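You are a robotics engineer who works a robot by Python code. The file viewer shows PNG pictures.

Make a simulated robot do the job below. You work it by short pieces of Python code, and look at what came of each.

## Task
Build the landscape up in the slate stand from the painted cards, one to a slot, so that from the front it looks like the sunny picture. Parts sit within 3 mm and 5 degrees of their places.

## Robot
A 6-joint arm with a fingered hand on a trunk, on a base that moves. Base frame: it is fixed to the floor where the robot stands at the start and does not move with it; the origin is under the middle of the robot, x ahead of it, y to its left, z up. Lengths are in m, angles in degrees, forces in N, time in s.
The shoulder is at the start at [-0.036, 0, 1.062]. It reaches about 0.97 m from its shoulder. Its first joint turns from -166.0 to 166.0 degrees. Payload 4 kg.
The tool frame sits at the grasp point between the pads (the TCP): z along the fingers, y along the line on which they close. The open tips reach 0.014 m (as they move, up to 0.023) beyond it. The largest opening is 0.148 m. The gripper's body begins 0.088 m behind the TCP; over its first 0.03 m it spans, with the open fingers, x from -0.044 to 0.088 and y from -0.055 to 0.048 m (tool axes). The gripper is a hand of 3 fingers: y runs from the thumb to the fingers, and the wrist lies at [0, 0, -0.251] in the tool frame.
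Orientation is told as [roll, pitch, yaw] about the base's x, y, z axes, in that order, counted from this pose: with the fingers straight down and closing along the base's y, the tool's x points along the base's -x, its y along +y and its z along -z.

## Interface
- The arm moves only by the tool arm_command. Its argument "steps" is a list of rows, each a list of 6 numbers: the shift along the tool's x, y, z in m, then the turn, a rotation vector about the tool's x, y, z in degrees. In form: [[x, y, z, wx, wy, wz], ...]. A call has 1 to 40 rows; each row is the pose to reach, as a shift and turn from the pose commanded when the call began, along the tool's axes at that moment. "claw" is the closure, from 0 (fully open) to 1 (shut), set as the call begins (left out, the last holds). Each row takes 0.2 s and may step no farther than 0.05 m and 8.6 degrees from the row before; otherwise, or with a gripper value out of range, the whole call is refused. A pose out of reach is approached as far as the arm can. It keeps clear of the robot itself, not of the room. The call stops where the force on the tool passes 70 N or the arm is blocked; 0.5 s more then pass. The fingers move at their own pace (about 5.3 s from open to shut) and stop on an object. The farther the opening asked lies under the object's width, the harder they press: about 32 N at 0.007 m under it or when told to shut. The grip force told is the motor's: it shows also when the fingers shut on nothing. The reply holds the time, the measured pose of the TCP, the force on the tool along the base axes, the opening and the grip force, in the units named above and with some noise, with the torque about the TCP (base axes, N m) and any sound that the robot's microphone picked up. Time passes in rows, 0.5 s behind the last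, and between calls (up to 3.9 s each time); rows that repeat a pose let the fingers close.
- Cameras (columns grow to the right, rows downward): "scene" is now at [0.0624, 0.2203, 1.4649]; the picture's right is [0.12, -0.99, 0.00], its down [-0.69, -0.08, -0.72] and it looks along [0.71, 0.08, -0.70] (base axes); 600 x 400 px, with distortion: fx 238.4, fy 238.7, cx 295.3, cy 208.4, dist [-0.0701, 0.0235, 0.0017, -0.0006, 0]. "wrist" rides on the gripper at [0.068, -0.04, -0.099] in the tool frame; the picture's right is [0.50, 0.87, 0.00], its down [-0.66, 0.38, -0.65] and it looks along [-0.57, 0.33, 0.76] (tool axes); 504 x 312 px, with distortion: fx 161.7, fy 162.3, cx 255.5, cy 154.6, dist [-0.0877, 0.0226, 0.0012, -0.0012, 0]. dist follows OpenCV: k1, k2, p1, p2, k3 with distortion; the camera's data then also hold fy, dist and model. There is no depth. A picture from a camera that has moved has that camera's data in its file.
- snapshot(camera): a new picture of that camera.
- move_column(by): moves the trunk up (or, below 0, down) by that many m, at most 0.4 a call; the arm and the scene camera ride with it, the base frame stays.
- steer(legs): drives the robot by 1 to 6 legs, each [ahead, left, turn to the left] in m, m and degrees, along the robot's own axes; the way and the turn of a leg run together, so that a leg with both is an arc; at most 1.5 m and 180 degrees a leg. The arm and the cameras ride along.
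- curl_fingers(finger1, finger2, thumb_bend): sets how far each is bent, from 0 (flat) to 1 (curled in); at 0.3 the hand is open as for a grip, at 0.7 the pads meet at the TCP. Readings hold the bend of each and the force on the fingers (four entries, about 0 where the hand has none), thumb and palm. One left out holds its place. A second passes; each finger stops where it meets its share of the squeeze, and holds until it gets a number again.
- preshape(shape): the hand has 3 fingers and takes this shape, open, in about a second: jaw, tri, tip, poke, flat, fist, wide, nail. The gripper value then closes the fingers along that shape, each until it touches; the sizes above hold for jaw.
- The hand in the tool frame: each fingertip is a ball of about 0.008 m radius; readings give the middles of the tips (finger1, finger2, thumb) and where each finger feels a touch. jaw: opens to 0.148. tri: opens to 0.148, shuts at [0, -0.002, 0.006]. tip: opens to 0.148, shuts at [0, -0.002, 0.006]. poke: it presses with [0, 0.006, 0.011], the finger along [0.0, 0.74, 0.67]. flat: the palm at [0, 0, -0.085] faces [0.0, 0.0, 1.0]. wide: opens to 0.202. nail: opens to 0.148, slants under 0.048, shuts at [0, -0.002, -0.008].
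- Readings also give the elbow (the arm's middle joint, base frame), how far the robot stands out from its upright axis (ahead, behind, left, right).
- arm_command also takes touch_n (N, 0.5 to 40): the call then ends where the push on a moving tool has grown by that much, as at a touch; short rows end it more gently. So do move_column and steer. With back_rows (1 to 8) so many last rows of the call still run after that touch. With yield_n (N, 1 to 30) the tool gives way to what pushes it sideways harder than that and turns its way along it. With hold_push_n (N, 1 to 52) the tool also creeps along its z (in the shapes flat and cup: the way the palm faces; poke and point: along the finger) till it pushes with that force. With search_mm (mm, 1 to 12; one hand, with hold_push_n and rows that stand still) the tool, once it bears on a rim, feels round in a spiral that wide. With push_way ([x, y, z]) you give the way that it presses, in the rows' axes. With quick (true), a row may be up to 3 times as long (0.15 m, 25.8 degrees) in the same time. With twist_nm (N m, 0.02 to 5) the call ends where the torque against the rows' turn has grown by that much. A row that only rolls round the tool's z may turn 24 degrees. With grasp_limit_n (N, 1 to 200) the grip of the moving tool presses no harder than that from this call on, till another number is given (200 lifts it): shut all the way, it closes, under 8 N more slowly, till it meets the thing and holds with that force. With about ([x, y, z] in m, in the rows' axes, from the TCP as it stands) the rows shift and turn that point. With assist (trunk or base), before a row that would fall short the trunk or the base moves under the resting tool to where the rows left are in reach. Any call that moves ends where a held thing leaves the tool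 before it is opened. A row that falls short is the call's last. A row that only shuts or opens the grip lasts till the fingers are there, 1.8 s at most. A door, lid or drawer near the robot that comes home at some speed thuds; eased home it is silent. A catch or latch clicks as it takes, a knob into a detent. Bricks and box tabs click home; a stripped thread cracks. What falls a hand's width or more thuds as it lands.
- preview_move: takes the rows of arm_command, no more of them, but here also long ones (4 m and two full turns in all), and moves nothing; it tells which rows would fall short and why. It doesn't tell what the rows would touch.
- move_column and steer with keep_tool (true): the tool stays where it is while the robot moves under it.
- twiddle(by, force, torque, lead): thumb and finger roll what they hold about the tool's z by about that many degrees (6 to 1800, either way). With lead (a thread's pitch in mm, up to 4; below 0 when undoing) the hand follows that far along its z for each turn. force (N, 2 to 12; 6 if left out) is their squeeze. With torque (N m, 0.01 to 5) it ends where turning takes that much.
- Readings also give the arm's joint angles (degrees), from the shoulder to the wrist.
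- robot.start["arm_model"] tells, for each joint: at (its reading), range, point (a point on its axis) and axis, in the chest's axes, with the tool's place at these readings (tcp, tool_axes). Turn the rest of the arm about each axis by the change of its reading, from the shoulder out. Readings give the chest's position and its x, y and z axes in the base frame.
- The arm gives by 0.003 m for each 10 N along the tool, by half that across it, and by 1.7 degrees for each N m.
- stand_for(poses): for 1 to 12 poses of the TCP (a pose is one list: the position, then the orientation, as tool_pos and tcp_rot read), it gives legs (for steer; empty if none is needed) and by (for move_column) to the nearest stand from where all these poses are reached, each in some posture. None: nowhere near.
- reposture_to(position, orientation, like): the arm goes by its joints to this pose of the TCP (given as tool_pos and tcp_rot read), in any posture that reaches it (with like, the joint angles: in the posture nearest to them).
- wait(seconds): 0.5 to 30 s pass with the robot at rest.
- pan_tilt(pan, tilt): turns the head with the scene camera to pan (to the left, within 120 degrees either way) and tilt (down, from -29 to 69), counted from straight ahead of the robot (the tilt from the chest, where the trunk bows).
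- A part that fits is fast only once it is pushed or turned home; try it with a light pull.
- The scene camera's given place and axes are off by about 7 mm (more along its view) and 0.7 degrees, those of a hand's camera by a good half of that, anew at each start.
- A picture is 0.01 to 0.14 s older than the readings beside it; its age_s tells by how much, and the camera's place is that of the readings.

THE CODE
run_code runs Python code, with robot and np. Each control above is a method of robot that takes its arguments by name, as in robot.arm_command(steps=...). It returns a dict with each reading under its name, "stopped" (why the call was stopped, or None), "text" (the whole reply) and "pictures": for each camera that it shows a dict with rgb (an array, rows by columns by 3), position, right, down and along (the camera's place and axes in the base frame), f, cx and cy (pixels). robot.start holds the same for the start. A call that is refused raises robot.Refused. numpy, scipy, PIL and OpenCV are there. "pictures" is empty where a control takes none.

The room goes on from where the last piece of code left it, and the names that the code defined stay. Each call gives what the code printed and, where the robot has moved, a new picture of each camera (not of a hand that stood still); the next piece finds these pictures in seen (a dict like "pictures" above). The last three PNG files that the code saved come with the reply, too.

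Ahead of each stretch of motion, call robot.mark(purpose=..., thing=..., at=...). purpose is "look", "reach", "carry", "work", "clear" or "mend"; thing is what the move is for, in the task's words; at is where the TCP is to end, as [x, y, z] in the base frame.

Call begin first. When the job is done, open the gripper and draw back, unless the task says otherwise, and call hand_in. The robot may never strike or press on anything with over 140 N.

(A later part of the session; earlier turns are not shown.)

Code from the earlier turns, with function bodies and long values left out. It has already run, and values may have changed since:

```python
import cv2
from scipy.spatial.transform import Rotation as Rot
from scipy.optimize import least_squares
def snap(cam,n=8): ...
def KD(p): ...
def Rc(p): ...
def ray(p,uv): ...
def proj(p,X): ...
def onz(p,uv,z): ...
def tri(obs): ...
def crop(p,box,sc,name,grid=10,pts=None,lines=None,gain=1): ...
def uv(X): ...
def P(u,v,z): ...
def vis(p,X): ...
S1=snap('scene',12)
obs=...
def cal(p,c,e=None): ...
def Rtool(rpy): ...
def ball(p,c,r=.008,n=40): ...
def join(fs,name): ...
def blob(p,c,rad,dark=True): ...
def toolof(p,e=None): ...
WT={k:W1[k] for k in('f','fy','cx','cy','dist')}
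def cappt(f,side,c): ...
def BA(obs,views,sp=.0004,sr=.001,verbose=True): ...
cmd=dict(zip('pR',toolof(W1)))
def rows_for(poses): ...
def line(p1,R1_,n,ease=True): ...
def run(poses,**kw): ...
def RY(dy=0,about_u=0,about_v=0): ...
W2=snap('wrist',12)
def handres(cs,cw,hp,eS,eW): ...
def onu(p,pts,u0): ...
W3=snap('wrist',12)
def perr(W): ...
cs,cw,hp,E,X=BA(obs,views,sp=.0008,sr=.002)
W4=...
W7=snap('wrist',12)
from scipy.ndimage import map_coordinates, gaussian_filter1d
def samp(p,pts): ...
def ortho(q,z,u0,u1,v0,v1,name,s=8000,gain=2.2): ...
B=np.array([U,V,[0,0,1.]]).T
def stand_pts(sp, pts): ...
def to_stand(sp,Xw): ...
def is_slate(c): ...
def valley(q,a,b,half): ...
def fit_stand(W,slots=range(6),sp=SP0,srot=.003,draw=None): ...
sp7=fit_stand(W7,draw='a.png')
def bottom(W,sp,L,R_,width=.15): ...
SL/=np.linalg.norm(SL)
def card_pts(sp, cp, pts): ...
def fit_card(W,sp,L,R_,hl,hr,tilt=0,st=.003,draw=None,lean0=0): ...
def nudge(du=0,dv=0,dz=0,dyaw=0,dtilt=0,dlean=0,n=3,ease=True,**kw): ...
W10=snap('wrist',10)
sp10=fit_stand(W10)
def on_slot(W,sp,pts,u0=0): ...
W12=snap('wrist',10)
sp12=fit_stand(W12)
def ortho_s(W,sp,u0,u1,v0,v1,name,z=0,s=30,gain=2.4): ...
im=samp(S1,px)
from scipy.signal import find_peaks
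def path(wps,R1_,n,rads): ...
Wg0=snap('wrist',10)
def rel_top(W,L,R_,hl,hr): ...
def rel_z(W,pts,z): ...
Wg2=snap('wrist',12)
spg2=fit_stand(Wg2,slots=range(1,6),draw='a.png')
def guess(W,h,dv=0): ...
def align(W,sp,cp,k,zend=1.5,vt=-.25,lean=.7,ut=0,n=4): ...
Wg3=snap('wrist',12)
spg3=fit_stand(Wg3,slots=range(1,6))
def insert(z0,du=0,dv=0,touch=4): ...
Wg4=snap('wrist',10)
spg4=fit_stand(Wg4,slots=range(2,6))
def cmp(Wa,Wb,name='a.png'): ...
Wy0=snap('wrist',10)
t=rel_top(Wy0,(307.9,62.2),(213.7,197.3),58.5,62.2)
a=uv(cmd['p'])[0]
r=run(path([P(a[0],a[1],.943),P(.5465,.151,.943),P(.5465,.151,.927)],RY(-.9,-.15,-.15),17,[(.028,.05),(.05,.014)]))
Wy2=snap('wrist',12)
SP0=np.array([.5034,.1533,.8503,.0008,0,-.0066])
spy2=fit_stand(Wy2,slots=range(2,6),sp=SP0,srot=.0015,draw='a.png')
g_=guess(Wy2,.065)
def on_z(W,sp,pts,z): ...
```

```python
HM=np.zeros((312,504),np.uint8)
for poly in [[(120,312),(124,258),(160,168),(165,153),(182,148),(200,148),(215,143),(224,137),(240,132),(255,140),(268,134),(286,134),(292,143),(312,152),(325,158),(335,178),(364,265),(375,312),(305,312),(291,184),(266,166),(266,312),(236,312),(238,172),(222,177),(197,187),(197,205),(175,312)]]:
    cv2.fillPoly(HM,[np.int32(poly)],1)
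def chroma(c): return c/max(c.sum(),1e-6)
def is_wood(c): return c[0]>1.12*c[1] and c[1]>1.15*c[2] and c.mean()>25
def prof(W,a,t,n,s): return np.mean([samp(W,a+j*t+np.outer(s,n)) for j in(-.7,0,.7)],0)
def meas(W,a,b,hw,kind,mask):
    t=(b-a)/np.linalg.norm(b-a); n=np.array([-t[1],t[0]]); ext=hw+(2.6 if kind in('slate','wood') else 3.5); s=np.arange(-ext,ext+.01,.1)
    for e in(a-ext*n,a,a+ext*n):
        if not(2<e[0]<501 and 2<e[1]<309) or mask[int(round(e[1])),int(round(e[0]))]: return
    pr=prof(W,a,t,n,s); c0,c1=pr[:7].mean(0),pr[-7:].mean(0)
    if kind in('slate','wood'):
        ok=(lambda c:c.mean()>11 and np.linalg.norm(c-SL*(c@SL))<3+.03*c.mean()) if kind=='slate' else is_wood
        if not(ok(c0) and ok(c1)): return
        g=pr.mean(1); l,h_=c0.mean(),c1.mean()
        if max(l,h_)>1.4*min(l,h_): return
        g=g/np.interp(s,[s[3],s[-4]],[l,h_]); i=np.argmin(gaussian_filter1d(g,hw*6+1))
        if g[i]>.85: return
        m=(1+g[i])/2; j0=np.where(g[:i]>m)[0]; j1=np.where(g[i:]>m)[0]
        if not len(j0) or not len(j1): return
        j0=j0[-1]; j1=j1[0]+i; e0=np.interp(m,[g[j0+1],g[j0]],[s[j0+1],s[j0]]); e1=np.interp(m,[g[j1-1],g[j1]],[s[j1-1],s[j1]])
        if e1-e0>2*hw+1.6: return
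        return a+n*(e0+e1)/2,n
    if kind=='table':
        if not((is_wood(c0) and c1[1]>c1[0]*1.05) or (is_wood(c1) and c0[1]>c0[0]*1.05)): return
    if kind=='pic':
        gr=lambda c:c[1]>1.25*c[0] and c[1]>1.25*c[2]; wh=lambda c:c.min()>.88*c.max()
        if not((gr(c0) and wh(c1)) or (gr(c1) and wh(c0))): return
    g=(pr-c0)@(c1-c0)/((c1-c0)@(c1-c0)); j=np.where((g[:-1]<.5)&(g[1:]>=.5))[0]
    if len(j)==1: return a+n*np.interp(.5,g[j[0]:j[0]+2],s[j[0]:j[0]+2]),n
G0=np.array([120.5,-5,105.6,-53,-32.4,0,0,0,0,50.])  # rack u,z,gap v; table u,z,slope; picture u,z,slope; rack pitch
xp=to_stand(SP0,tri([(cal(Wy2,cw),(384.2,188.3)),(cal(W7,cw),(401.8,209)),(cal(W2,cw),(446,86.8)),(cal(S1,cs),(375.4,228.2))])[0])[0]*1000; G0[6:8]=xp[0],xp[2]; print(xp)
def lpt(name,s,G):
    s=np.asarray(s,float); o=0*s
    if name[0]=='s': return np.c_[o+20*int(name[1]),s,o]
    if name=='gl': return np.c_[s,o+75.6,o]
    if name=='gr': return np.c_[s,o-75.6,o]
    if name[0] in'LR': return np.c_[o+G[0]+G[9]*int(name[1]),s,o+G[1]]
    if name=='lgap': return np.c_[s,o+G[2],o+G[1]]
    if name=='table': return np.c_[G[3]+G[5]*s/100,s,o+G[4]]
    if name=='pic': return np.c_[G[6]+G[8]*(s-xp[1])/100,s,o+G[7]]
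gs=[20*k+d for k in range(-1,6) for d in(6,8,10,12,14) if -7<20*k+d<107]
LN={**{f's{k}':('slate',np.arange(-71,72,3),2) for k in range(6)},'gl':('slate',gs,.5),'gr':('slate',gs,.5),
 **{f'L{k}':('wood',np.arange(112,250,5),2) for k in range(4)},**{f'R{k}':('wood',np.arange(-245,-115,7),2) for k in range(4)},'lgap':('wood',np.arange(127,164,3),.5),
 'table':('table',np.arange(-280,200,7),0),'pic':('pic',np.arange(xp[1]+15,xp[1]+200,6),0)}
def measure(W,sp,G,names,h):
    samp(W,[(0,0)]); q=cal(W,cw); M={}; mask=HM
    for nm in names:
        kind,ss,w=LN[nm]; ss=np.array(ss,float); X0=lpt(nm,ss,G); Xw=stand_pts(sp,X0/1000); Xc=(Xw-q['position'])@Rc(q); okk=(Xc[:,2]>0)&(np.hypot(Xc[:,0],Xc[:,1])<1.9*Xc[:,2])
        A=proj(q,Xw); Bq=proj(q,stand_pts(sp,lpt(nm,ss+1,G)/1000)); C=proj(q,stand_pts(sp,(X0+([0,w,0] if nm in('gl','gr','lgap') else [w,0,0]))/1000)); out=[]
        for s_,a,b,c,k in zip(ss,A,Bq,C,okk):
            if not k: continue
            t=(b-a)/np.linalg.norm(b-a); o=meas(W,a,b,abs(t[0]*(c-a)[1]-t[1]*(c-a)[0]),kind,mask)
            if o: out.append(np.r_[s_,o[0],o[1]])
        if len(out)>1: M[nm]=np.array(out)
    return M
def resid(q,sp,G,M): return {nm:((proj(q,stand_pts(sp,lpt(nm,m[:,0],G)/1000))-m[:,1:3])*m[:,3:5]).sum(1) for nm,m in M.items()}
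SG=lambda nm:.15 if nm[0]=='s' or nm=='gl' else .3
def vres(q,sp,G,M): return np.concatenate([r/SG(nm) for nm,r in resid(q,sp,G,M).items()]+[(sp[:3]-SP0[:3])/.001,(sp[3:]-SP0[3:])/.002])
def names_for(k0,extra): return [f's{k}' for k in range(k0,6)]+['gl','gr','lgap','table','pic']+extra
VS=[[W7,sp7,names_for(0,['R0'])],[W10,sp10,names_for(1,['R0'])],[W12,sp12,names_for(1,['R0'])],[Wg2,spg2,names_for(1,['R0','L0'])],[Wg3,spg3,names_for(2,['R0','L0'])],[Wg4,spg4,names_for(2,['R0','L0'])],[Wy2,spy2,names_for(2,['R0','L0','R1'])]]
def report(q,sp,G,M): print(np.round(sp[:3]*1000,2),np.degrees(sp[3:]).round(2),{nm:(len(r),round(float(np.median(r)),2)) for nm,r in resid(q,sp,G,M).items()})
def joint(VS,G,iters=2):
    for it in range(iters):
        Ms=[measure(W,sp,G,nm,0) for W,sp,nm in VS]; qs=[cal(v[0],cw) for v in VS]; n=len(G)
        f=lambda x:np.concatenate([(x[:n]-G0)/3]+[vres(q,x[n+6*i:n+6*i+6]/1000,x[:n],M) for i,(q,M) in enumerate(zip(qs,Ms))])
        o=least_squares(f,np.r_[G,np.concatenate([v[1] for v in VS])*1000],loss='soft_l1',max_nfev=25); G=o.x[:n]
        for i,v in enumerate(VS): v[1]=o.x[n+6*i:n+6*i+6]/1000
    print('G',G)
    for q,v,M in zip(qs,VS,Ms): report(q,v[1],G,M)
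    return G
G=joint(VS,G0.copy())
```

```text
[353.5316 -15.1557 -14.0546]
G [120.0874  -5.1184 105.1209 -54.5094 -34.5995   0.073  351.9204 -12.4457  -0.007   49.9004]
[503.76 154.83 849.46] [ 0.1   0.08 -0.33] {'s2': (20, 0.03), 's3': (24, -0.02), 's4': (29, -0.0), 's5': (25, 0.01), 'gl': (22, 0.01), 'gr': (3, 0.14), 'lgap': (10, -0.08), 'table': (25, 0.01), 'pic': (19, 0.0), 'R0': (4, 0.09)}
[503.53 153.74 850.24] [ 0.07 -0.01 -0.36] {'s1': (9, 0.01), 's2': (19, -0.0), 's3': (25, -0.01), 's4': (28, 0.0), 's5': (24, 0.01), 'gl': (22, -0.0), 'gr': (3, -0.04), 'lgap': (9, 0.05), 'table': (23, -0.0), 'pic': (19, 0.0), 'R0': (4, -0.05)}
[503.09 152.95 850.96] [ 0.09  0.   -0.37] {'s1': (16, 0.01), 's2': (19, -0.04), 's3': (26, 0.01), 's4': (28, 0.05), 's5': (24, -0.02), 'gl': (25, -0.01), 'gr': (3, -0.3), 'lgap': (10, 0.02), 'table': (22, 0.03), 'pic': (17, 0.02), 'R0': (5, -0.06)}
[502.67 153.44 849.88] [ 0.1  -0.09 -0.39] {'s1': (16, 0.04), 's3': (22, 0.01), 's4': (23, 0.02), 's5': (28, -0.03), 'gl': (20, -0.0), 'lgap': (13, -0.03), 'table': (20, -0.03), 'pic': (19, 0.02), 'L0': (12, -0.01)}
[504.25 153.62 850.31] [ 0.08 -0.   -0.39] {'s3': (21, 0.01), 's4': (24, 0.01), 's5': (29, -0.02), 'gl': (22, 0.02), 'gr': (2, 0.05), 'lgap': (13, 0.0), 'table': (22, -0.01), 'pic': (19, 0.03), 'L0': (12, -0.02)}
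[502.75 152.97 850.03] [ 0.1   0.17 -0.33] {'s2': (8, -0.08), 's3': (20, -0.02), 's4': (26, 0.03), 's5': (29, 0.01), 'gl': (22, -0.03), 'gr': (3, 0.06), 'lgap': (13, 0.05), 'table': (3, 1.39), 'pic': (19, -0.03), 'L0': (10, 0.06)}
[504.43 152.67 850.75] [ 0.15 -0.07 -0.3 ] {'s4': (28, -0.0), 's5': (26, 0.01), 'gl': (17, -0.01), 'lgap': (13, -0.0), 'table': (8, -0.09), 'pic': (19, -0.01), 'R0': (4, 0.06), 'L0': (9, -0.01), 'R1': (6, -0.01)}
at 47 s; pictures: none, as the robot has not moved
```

```python
def is_wood(c): return c[0]>1.06*c[1] and c[1]>1.1*c[2] and c.mean()>25
G=joint(VS,G)
def locate(W,names,sp=None):
    sp=SP0.copy() if sp is None else sp.copy(); q=cal(W,cw); best=None
    for du in(0,-.001,.001):
        s=sp+[du,0,0,0,0,0]
        for it in range(3):
            M=measure(W,s,G,names,0); s=least_squares(lambda x:vres(q,x/1000,G,M),s*1000,loss='soft_l1').x/1000
        sc=sum((abs(r)<.3).sum() for r in resid(q,s,G,M).values())
        if best is None or sc>best[0]: best=(sc,s,M)
    report(q,best[1],G,best[2]); print('tool',(to_stand(best[1],toolof(W)[0])*1000).round(2)); return best[1]
spy2=locate(Wy2,names_for(2,['R0','L0','R1'])); cpy2=fit_card(Wy2,spy2,*g_,.0585,.062,st=.02)
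s_=locate(Wy2,names_for(6,['R0','L0','R1'])); _=fit_card(Wy2,s_,*g_,.0585,.062,st=.02)
```

```text
G [120.0526  -5.0757 105.1153 -54.568  -35.0205   0.0414 352.264  -12.6072   0.0095  49.856 ]
[503.77 154.83 849.43] [ 0.1   0.07 -0.33] {'s2': (20, 0.03), 's3': (24, -0.02), 's4': (29, -0.0), 's5': (25, 0.01), 'gl': (22, 0.01), 'gr': (3, 0.13), 'lgap': (10, -0.08), 'table': (25, 0.03), 'pic': (19, 0.0), 'R0': (4, 0.09)}
[503.55 153.74 850.21] [ 0.07 -0.02 -0.36] {'s1': (9, 0.01), 's2': (19, -0.0), 's3': (25, -0.01), 's4': (28, 0.0), 's5': (24, 0.01), 'gl': (22, 0.0), 'gr': (3, -0.04), 'lgap': (9, 0.05), 'table': (23, -0.03), 'pic': (19, 0.01), 'R0': (4, -0.04)}
[503.1  152.95 850.94] [ 0.09 -0.   -0.37] {'s1': (16, 0.01), 's2': (19, -0.04), 's3': (26, 0.01), 's4': (28, 0.05), 's5': (24, -0.02), 'gl': (25, -0.01), 'gr': (3, -0.3), 'lgap': (10, 0.02), 'table': (21, -0.03), 'pic': (17, 0.01), 'R0': (5, -0.05)}
[502.65 153.44 849.94] [ 0.11 -0.08 -0.39] {'s1': (16, 0.03), 's3': (22, 0.01), 's4': (23, 0.02), 's5': (28, -0.03), 'gl': (20, -0.0), 'lgap': (13, -0.04), 'table': (26, -0.06), 'pic': (19, 0.01), 'L0': (12, -0.0)}
[504.21 153.62 850.38] [ 0.08  0.01 -0.39] {'s3': (21, 0.01), 's4': (25, 0.01), 's5': (29, -0.02), 'gl': (22, 0.02), 'gr': (2, 0.07), 'lgap': (13, -0.01), 'table': (26, 0.03), 'pic': (19, 0.02), 'L0': (12, -0.01)}
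[502.85 152.97 849.85] [ 0.1   0.14 -0.32] {'s2': (9, -0.06), 's3': (20, -0.0), 's4': (26, 0.02), 's5': (29, 0.01), 'gl': (22, -0.03), 'gr': (3, -0.02), 'lgap': (13, 0.06), 'table': (13, 0.03), 'pic': (19, -0.01), 'L0': (10, 0.04)}
[504.38 152.68 850.87] [ 0.12 -0.05 -0.31] {'s4': (28, -0.01), 's5': (26, 0.01), 'gl': (17, -0.01), 'lgap': (13, 0.02), 'table': (35, 0.02), 'pic': (19, -0.01), 'R0': (4, 0.06), 'L0': (9, -0.02), 'R1': (6, -0.01)}
[504.38 152.68 850.87] [ 0.12 -0.05 -0.31] {'s4': (28, -0.01), 's5': (26, 0.01), 'gl': (17, -0.01), 'lgap': (13, 0.02), 'table': (35, 0.01), 'pic': (19, -0.01), 'R0': (4, 0.06), 'L0': (9, -0.02), 'R1': (6, -0.01)}
tool [[44.42 -2.69 76.44]]
card ends [[44.19, 192.79, 15.7], [21.79, 44.47, 15.7]] tilt,lean,yaw [-0.   -0.   -8.59] n [1] rms 0.0
[504.38 152.69 850.87] [ 0.13 -0.05 -0.32] {'gl': (17, -0.0), 'lgap': (13, 0.02), 'table': (35, 0.01), 'pic': (19, -0.01), 'R0': (4, 0.05), 'L0': (9, 0.0), 'R1': (6, -0.02)}
tool [[44.41 -2.68 76.44]]
Traceback (most recent call last):
  File "code47", line 14, in <module>
    s_=locate(Wy2,names_for(6,['R0','L0','R1'])); _=fit_card(Wy2,s_,*g_,.0585,.062,st=.02)
                                                    ~~~~~~~~^^^^^^^^^^^^^^^^^^^^^^^^^^^^^^
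  File "code27", line 21, in fit_card
    o=least_squares(f,cp,loss='soft_l1',x_scale=.001); cp=o.x
  File "code27", line 20, in <lambda>
    f=lambda c:np.r_[((proj(q,card_pts(sp,c,Pm))-px)*N).sum(1)/.4,(c[3]-tilt)/st,(c[4]-lean0)/.1]
                              ~~~~~~~~^^^^^^^^^
  File "code27", line 4, in card_pts
    return stand_pts(sp,Rot.from_rotvec(cp[3:]).apply(np.atleast_2d(pts))+cp[:3])
                        ~~~~~~~~~~~~~~~~~~~~~~~~~~~~~^^^^^^^^^^^^^^^^^^^^
ValueError: Expected input of shape (3,) or (P, 3), got (1, 0).
at 47 s; pictures: none, as the robot has not moved
```

```python
def fit_card(W,sp,ct,hl,hr,st=.03,draw=None,wide=4.):
    """ct: the card's pose in the tool frame (position, Rotation); returns the pose in the stand's frame and the new ct"""
    q=cal(W,cw); p,R=toolof(W); Rs=B@Rot.from_rotvec(sp[3:]).as_matrix()
    cp=np.r_[to_stand(sp,p+R@ct[0])[0],Rot.from_matrix(Rs.T@R@ct[1]).as_rotvec()]; c0=cp.copy()
    col=samp(W,proj(q,card_pts(sp,cp,[[0,v,hl*.45] for v in np.arange(.02,.07,.005)]))).mean(0); e=col-SL*(col@SL); e/=np.linalg.norm(e); cn=col/np.linalg.norm(col)
    segs=[([0,v,0],[0,1,0],[0,0,1],0) for v in np.arange(-.072,.0715,.002)]+[([0,.075,z],[0,0,1],[0,-1,0],1) for z in np.linspace(hl*.2,hl*.9,25)]+[([0,-.075,z],[0,0,1],[0,1,0],2) for z in np.arange(.003,hr-.008,.0015)]
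    for it in range(5):
        M=[]; ext=wide if it<2 else 2.8
        for p_,t_,i_,k in segs:
            p_=np.array(p_); a,b,c=proj(q,card_pts(sp,cp,[p_,p_+.001*np.array(t_),p_+.001*np.array(i_)])); t=(b-a)/np.linalg.norm(b-a); n=np.array([-t[1],t[0]]); n*=np.sign(n@(c-a))
            if not(3<a[1]<300 and 3<a[0]<500) or HM[int(a[1]),int(a[0])]: continue
            s=np.arange(-ext,ext+.01,.1); pr=prof(W,a,t,n,s); g=pr@e; ci,co=pr[-5:].mean(0),pr[:5].mean(0)
            if ci@cn/np.linalg.norm(ci)<.985 or np.linalg.norm(co-SL*(co@SL))>7 or g[-5:].mean()-g[:5].mean()<.25*(col@e): continue
            m=(g[-5:].mean()+g[:5].mean())/2; j=np.where((g[:-1]<m)&(g[1:]>=m))[0]
            if len(j)==1: M.append((p_,a+n*np.interp(m,g[j[0]:j[0]+2],s[j[0]:j[0]+2]),n,k))
        Pm=np.array([m[0] for m in M]);px=np.array([m[1] for m in M]);N=np.array([m[2] for m in M])
        f=lambda c:np.r_[((proj(q,card_pts(sp,c,Pm))-px)*N).sum(1)/.4,(c-c0)/[.005,.005,.002,st,.05,.05]]
        o=least_squares(f,cp,loss='soft_l1',x_scale=.001); cp=o.x
    ks=np.array([m[3] for m in M]); show(cp); print('   n',np.bincount(ks),'rms',(o.fun[:len(M)]*.4).std().round(2))
    if draw: crop(W,(190,0,400,240),6,draw,gain=2,pts=px,lines=[proj(q,card_pts(sp,cp,[[0,.075,z] for z in np.linspace(hl,0,5)]+[[0,v,0] for v in np.linspace(.075,-.075,9)]+[[0,-.075,z] for z in np.linspace(0,hr,5)]))])
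    ct=(R.T@(stand_pts(sp,cp[:3])[0]-p),R.T@Rs@Rot.from_rotvec(cp[3:]).as_matrix()); print('   in tool',(ct[0]*1000).round(2),np.degrees(Rot.from_matrix(RC0.T@ct[1]).as_rotvec()).round(2))
    return cp,ct
def show(cp):
    ends=(Rot.from_rotvec(cp[3:]).apply([[.0015,.075,0],[.0015,-.075,0]])+cp[:3])*1000
    print('card ends',np.round(ends,2).tolist(),'tilt,lean,yaw',np.degrees(cp[3:]).round(2))
def held(W,sp,ct):
    p,R=toolof(W); Rs=B@Rot.from_rotvec(sp[3:]).as_matrix(); cp=np.r_[to_stand(sp,p+R@ct[0])[0],Rot.from_matrix(Rs.T@R@ct[1]).as_rotvec()]; show(cp); return cp
RC0=np.array([[0,1,0],[1,0,0],[0,0,-1.]])
cpy2,cty=fit_card(Wy2,spy2,(np.array([.001,-.0035,.0645]),RC0),.0585,.062)
_=fit_card(Wg3,VS[4][1],(np.array([.001,-.0035,.0475]),RC0),.044,.045)
_=fit_card(W10,VS[1][1],(np.array([-.001,-.0035,.031]),RC0),.029,.0347)
```

```text
card ends [[43.03, 74.32, 13.14], [42.74, -75.66, 10.51]] tilt,lean,yaw [ 1.01 -0.2  -0.11]
   n [48 25 11] rms 0.05
   in tool [ 1.84 -3.39 64.61] [0.87 0.11 0.38]
card ends [[19.86, 74.82, 2.03], [19.48, -75.18, 1.89]] tilt,lean,yaw [ 0.05 -0.36 -0.14]
   n [43 25 11] rms 0.06
   in tool [ 0.82 -2.99 47.62] [ 0.1  -1.18 -0.76]
card ends [[-0.32, 75.42, 1.79], [0.21, -74.57, 0.61]] tilt,lean,yaw [0.45 0.51 0.2 ]
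   n [36 25 16] rms 0.04
   in tool [-0.97 -3.46 30.4 ] [ 0.51  0.56 -0.41]
at 47 s; pictures: none, as the robot has not moved
```

```python
r=align(Wy2,spy2,cpy2,2,zend=1.8,ut=.1)
NY=names_for(2,['R0','L0','R1'])
Wy3=snap('wrist',12); perr(Wy3); spy3=locate(Wy3,NY); cpy3=held(Wy3,spy3,cty); _=fit_card(Wy3,spy3,cty,.0585,.062)
ortho_s(Wy3,spy3,28,56,-10,84,'a.png',s=18,gain=3)
```

```text
move mm [-2.7843  1.5549 -9.9945] deg [-1.0074  0.      0.1111]
t 48.4 stop None uv [0.5441 0.1526 0.9171] rot [0.5, -0.9, -76.7] F [-0.3, 1.2, -0.1] M [-0.03, 0.05, 0.0] w 0.0016 gf 20.0 [0.0, 0.0, 0.0, 0.0, 18.4, 0.1]
cam tool [0.5439 0.152  0.9169] cmd [0.5437 0.1526 0.917 ] rot err(u,v,z) [ 0.4382 -0.3429 -0.0989]
[502.56 153.5  850.33] [ 0.1  -0.09 -0.4 ] {'s4': (24, 0.03), 's5': (26, -0.02), 'gl': (21, 0.04), 'lgap': (13, -0.03), 'table': (32, -0.01), 'pic': (19, -0.02), 'R0': (4, 0.07), 'L0': (9, -0.01), 'R1': (7, 0.02)}
tool [[41.46 -1.1  66.52]]
card ends [[40.19, 74.84, 1.94], [39.91, -75.16, 1.8]] tilt,lean,yaw [ 0.05 -0.3  -0.11]
card ends [[40.17, 74.87, 2.06], [40.13, -75.13, 1.93]] tilt,lean,yaw [ 0.05 -0.57 -0.02]
   n [48 25 11] rms 0.05
   in tool [ 1.87 -3.29 64.49] [ 0.87 -0.16  0.47]
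at 48 s; pictures: scene, wrist, a.png
```

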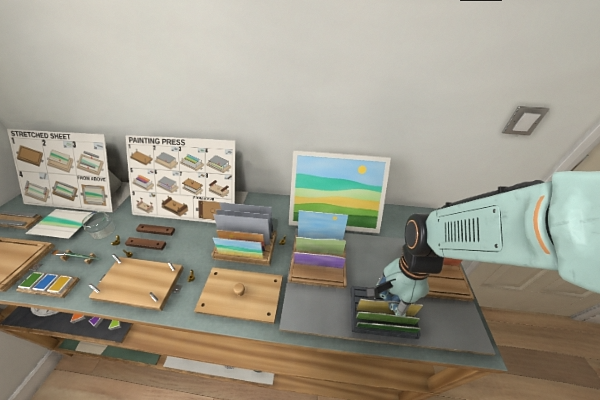

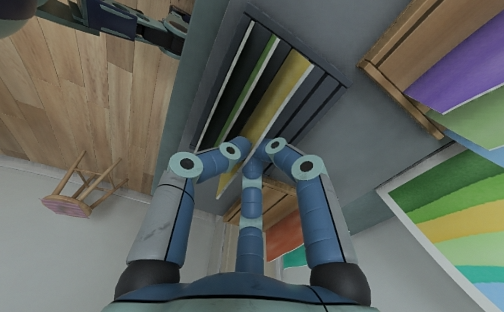

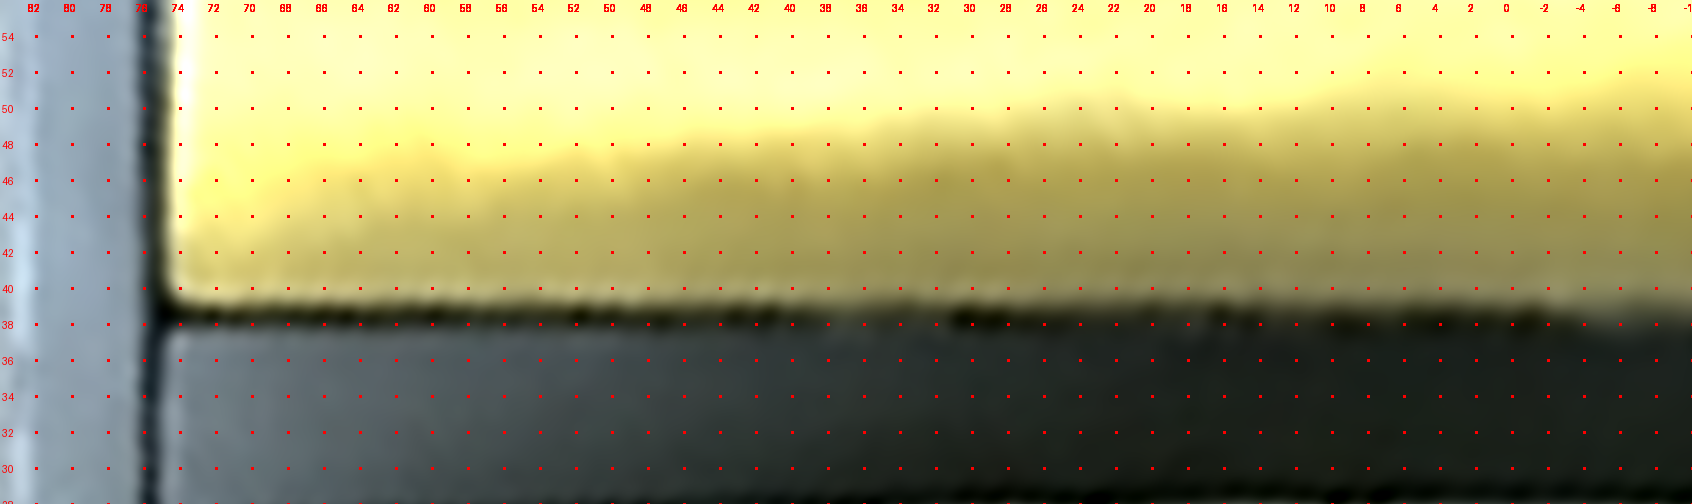

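```python
r=insert(1.9,du=-.15)
Wy4=snap('wrist',10); perr(Wy4); spy4=locate(Wy4,names_for(3,['R0','L0','R1'])); held(Wy4,spy4,cty); cmp(Wy3,Wy4)
```

```text
t 50.7 stop None uv [0.5437 0.1533 0.903 ] rot [0.5, -0.9, -76.7] F [0.5, -0.4, 1.6] M [-0.02, -0.02, -0.01] w 0.0016 gf 19.7 [0.0, 0.1, 0.0, 0.0, 18.7, 0.1]
cam tool [0.5442 0.1525 0.9028] cmd [0.5436 0.1526 0.9016] rot err(u,v,z) [ 0.443  -0.2884 -0.1669]
[502.69 154.09 850.97] [ 0.13 -0.   -0.46] {'s4': (22, 0.02), 's5': (25, 0.0), 'gl': (21, 0.02), 'lgap': (13, -0.04), 'table': (34, 0.02), 'pic': (19, 0.0), 'R0': (4, 0.06), 'L0': (9, -0.05), 'R1': (7, -0.05)}
tool [[41.5  -1.18 51.8 ]]
card ends [[40.27, 74.74, -12.8], [39.97, -75.26, -12.89]] tilt,lean,yaw [ 0.03 -0.33 -0.12]
at 51 s; pictures: scene, wrist, a.png
```

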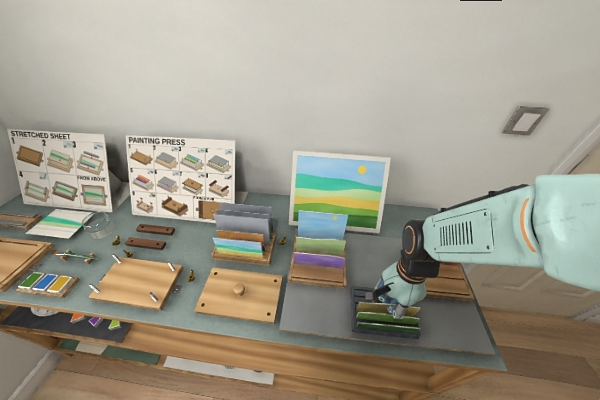

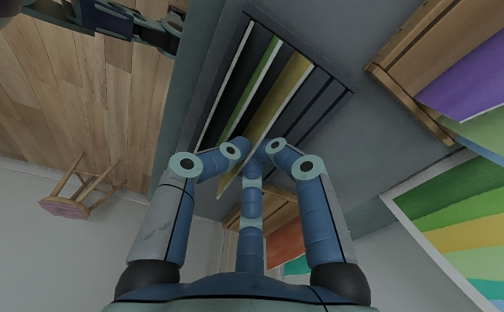

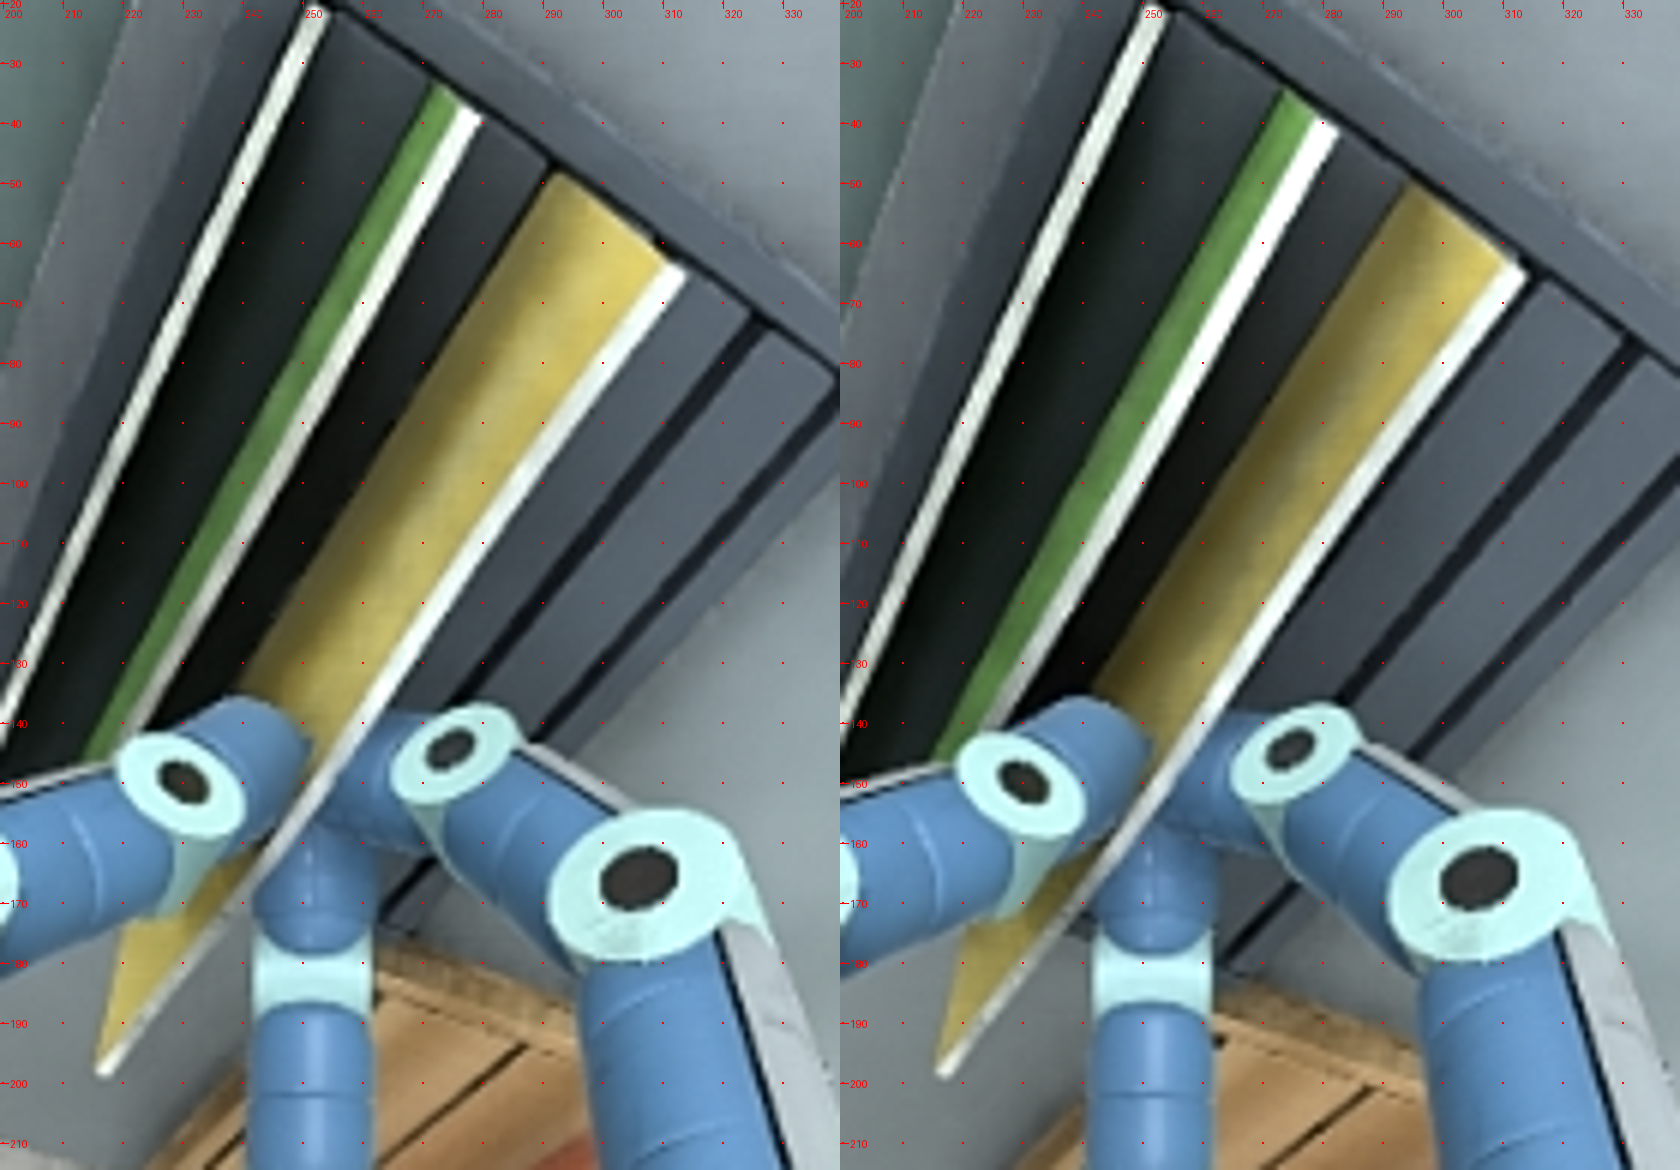

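```python
qw=cal(WT,cw)
for W,pts in((W3,[(327.3,160.3),(293,136.2)]),(W7,[(305,166.2),(274.3,144.8)])):
    for pt in pts:
        o=least_squares(lambda c:proj(qw,cappt('f1',-1,[c[0],.0098,c[1]]))[0]-pt,[.05,-.03]); print(o.x,'y max',o.x[0]/2+.0055+.0085)
crop(Wg0,(270,100,504,312),6,'a.png',gain=1.4)
for c in(440,475,510):
    d=np.linalg.norm(gaussian_filter1d(im[:,c-5:c+5].mean(1),4,axis=0,order=1),axis=1); print((c/750-.5)*150,130-118*find_peaks(d,height=1.2,distance=20)[0]/599)
print('sky top',rel_z(Wg0,[(400,263.5),(480,246.5)],-27.2-43.9+130))
q=cal(S1,cs,E[2]); 
for nm,h_ in(('gR',45.1),('lgL',73.1),('lgR',78.4),('skyL',130),('skyR',130),('dgL',28.9),('yL',58.5),('tealL',98.1)): print(nm,uv(onz(q,[obs[nm]['S1']],.8352+h_/1000)))
```

```text
[ 0.0501 -0.0406] y max 0.03902817190818219
[ 0.0376 -0.0112] y max 0.032808346230233335
[ 0.039  -0.0391] y max 0.03349734077217048
[ 0.0242 -0.0118] y max 0.026120857335082143
13.0 [129.212   94.7379  76.8114  64.4007  46.4741  31.6995  26.9716]
19.999999999999996 [129.015   94.5409  78.3873  64.5977  46.6711  32.4875]
27.000000000000007 [129.015   93.5559  79.7663  63.8097  46.4741  33.2755  12.985 ]
sky top [[157.788   -0.1491  58.9   ]
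 [159.8062  53.0163  58.9   ]]
gR [[0.6235 0.2572 0.8803]]
lgL [[0.7242 0.4065 0.9083]]
lgR [[0.724  0.2565 0.9136]]
skyL [[0.7799 0.4061 0.9652]]
skyR [[0.7794 0.2562 0.9652]]
dgL [[0.622  0.0486 0.8641]]
yL [[0.6723 0.0457 0.8937]]
tealL [[0.7668 0.046  0.9333]]
at 51 s; pictures: a.png
```

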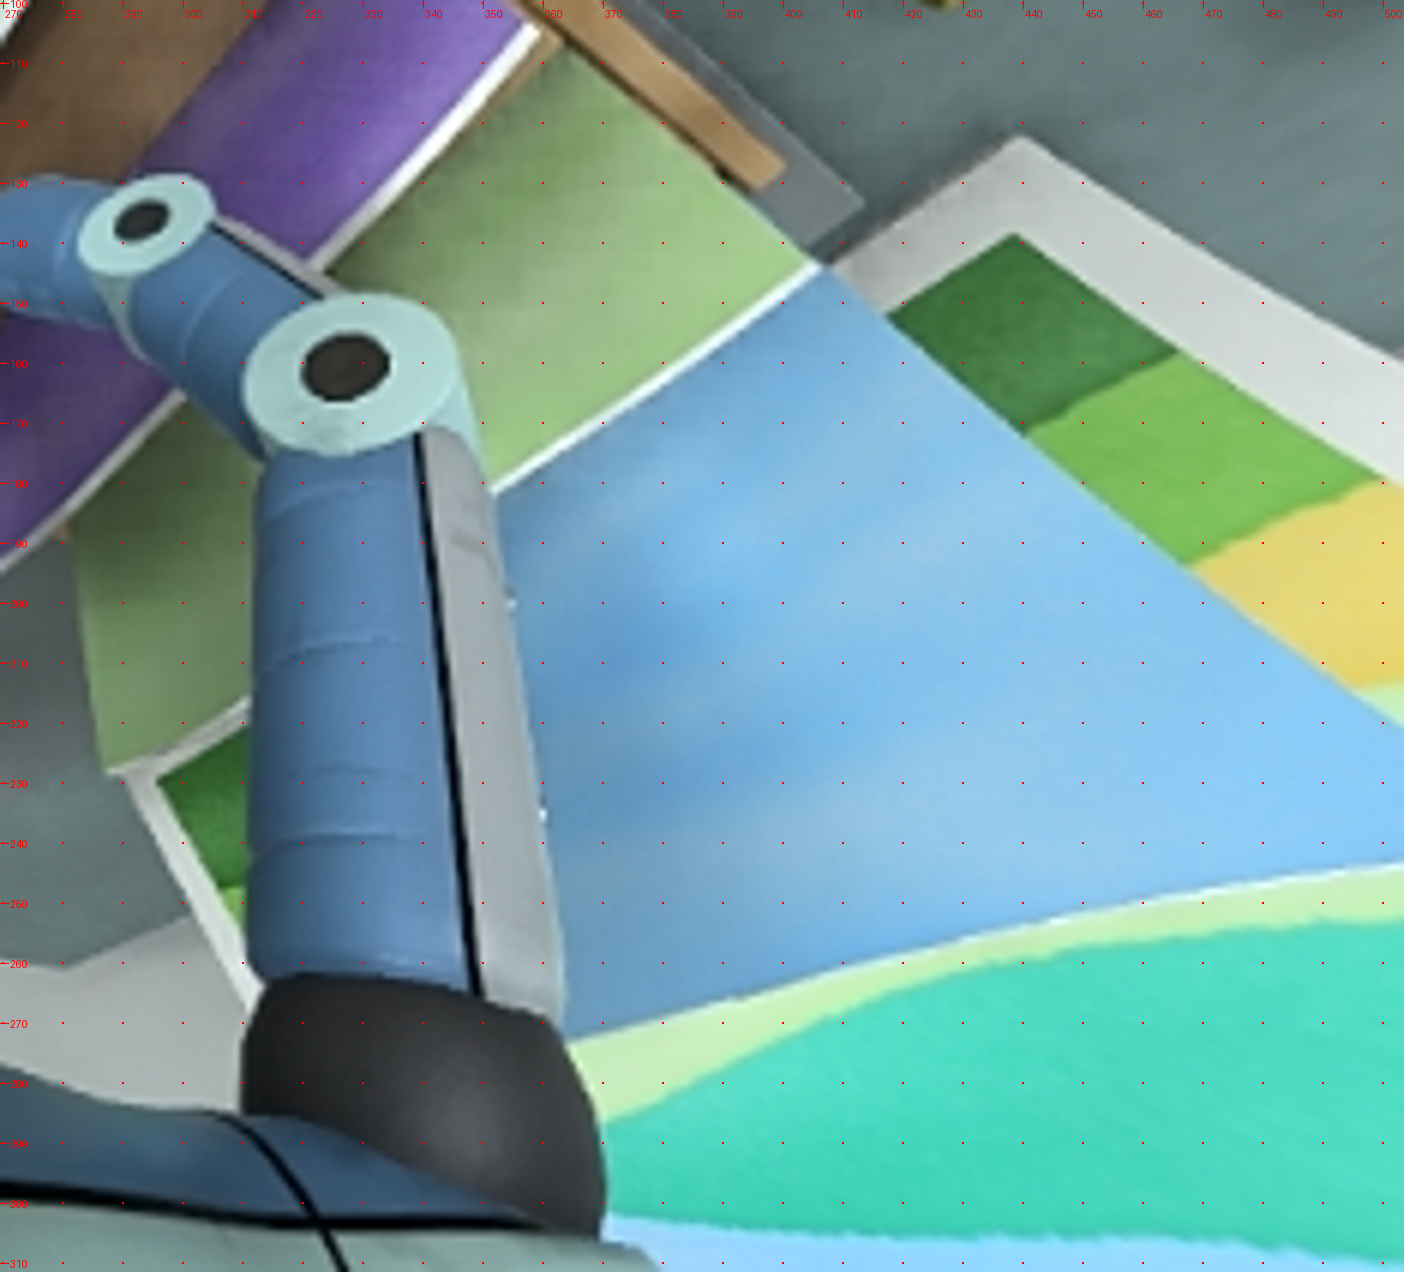

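```python
robot.mark(purpose='clear',thing='yellow card',at=P(.5436,.1526,.925))
r=run([(cmd['p'],cmd['R'])],claw=.88)
robot.mark(purpose='reach',thing='pale green card',at=P(.7255,.314,.9123))
a=uv(cmd['p'])[0]
r=run(path([P(a[0],a[1],.965),P(.7255,.314,.965),P(.7255,.314,.9123)],RY(-.3,-.2,-.05),17,[(.045,.07),(.07,.028)]),claw=.81)
Wl0=snap('wrist',10); perr(Wl0)
crop(Wl0,(130,0,504,260),4,'a.png',gain=1.5)
```

```text
t 51.7 stop None uv [0.5434 0.1524 0.9003] rot [0.5, -0.9, -76.7] F [0.2, -0.2, 0.2] M [-0.03, -0.03, 0.01] w 0.0185 gf 0.1 [0.0, 0.0, 0.1, 0.1, 0.0, 0.0]
t 55.6 stop None uv [0.7255 0.3134 0.9126] rot [0.0, -0.1, -76.2] F [-0.9, 0.0, 0.5] M [-0.02, 0.0, -0.03] w 0.0283 gf 0.1 [0.0, 0.0, 0.0, 0.0, 0.1, 0.0]
cam tool [0.7257 0.3131 0.9122] cmd [0.7255 0.314  0.9123] rot err(u,v,z) [ 0.1085  0.1768 -0.0306]
at 56 s; pictures: scene, wrist, a.png
```

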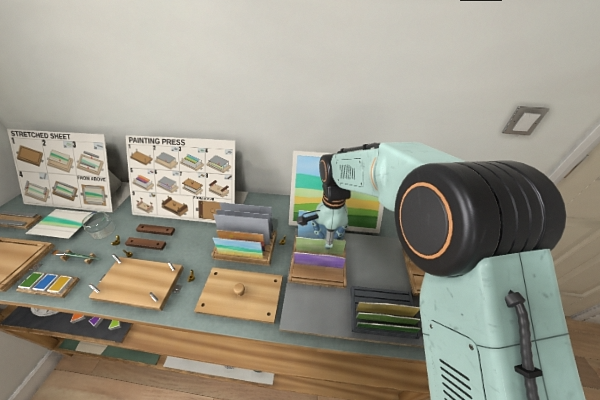

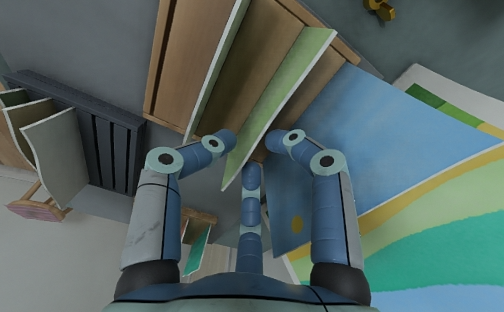

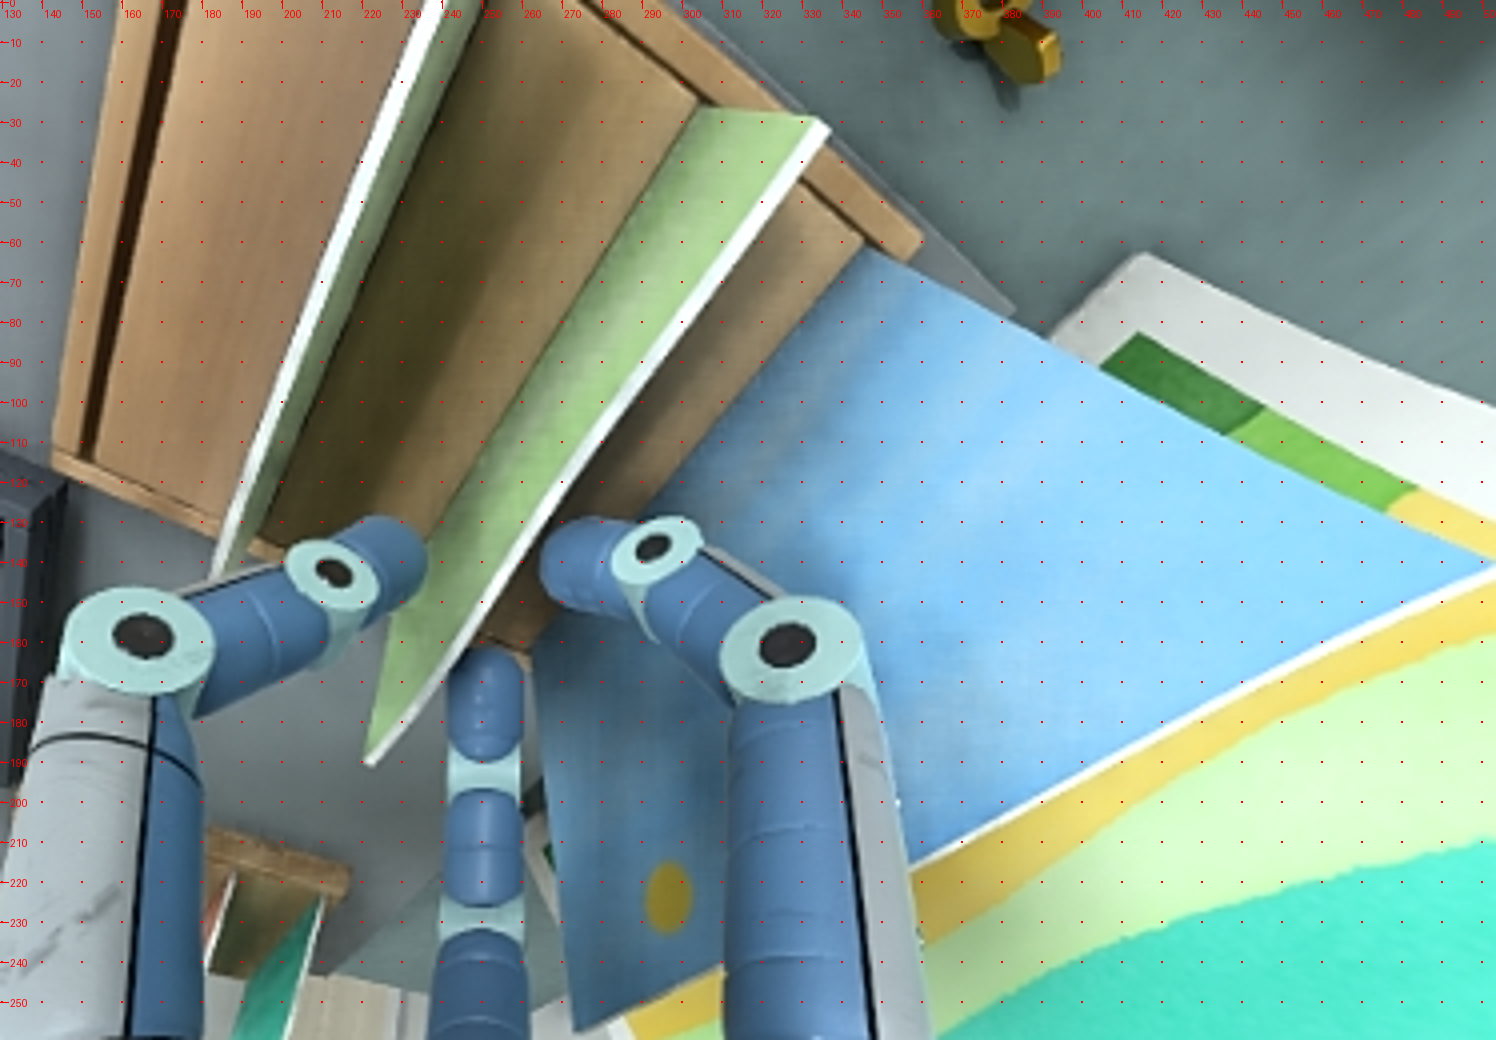

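```python
t=rel_top(Wl0,(335.3,30.5),(221.7,190.7),73.1,78.4); print(t)
print('slot front edges',rel_z(Wl0,[(304.2,25.7),(236,134),(345.5,60)],t[0,2]-73.1+9))
print('sky top',rel_z(Wl0,[(500,143),(360,216),(273.5,258)],t[0,2]-73.1+130))
print('purple top',rel_z(Wl0,[(236,3),(210,70),(183.5,143)],t[0,2]-73.1+62))
```

```text
[[ -1.6779  94.9161  -5.8353]
 [ -2.8077 -55.0797  -0.5353]]
slot front edges [[ -3.4525  94.9597 -69.9353]
 [ -5.2615 -32.148  -69.9353]
 [ 46.9824  95.1744 -69.9353]]
sky top [[ 57.8117  93.5147  51.0647]
 [ 58.7075  31.3569  51.0647]
 [ 56.0196 -56.3808  51.0647]]
purple top [[-52.8539  78.3511 -16.9353]
 [-52.7794  39.1252 -16.9353]
 [-52.835  -29.8582 -16.9353]]
at 56 s; pictures: none, as the robot has not moved
```

```python
r=run([(cmd['p'],cmd['R'])]*2,claw=1.0); print(r['fingertips'],r.get('touch'))
assert r['grasp_force']>15 and r['finger forces'][4]>10
robot.mark(purpose='carry',thing='pale green card',at=P(.5638,.133,.916))
a=uv(cmd['p'])[0]
r=run(path([P(a[0],a[1],.999),P(.5668,.1355,.999),P(.5668,.1355,.942)],RY(-1.3,-.2,-.05),21,[(.035,.05),(.07,.05)]))
print(r['fingertips'],r.get('touch'))
NL=['R0','L0','R1']
Wl2=snap('wrist',12); perr(Wl2); spl2=locate(Wl2,names_for(3,NL))
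cpl2,ctl=fit_card(Wl2,spl2,(np.array([.020,-.0035,.0785]),RC0),.073,.078,draw='a.png')
```

```text
t 57.6 stop None uv [0.7253 0.3134 0.9127] rot [0.0, -0.1, -76.1] F [-0.1, 0.6, -0.5] M [-0.03, 0.05, 0.04] w 0.0 gf 19.9 [19.3, 0.1, 0.0, 0.0, 19.8, 0.1]
[[0.0051, 0.0043, 0.0063], [-0.0067, 0.0035, 0.0051], [-0.0003, -0.0077, 0.0063]] [[0.0024, 0.002, 0.006], None, [-0.0001, -0.0031, 0.0061]]
t 62.1 stop None uv [0.5665 0.1353 0.9409] rot [0.1, -0.3, -77.0] F [0.9, -0.4, -0.2] M [-0.01, 0.0, -0.04] w 0.0 gf 19.9 [20.5, 18.2, 0.0, 0.0, 21.1, 0.1]
[[0.0051, 0.0043, 0.0063], [-0.0044, 0.0042, 0.0049], [-0.0003, -0.0077, 0.0063]] [[0.0026, 0.0006, 0.0064], [-0.003, 0.0009, 0.0061], [0.0004, -0.004, 0.0061]]
cam tool [0.5685 0.1347 0.9407] cmd [0.5668 0.1355 0.942 ] rot err(u,v,z) [ 0.0267 -0.0315  0.0007]
[504.55 153.58 848.85] [ 0.05 -0.17 -0.35] {'s3': (15, 0.0), 'gl': (7, 0.02), 'gr': (4, -0.08), 'lgap': (13, -0.04), 'table': (38, -0.03), 'pic': (20, 0.01), 'R0': (8, 0.04), 'L0': (4, -0.1), 'R1': (4, -0.01)}
tool [[ 64.32 -18.37  91.64]]
card ends [[64.65, 74.55, 11.05], [63.91, -75.4, 14.84]] tilt,lean,yaw [-1.45 -1.06 -0.27]
   n [62 25  8] rms 0.08
   in tool [18.24 -1.72 78.66] [-1.22 -1.16  0.68]
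at 62 s; pictures: scene, wrist, a.png
```

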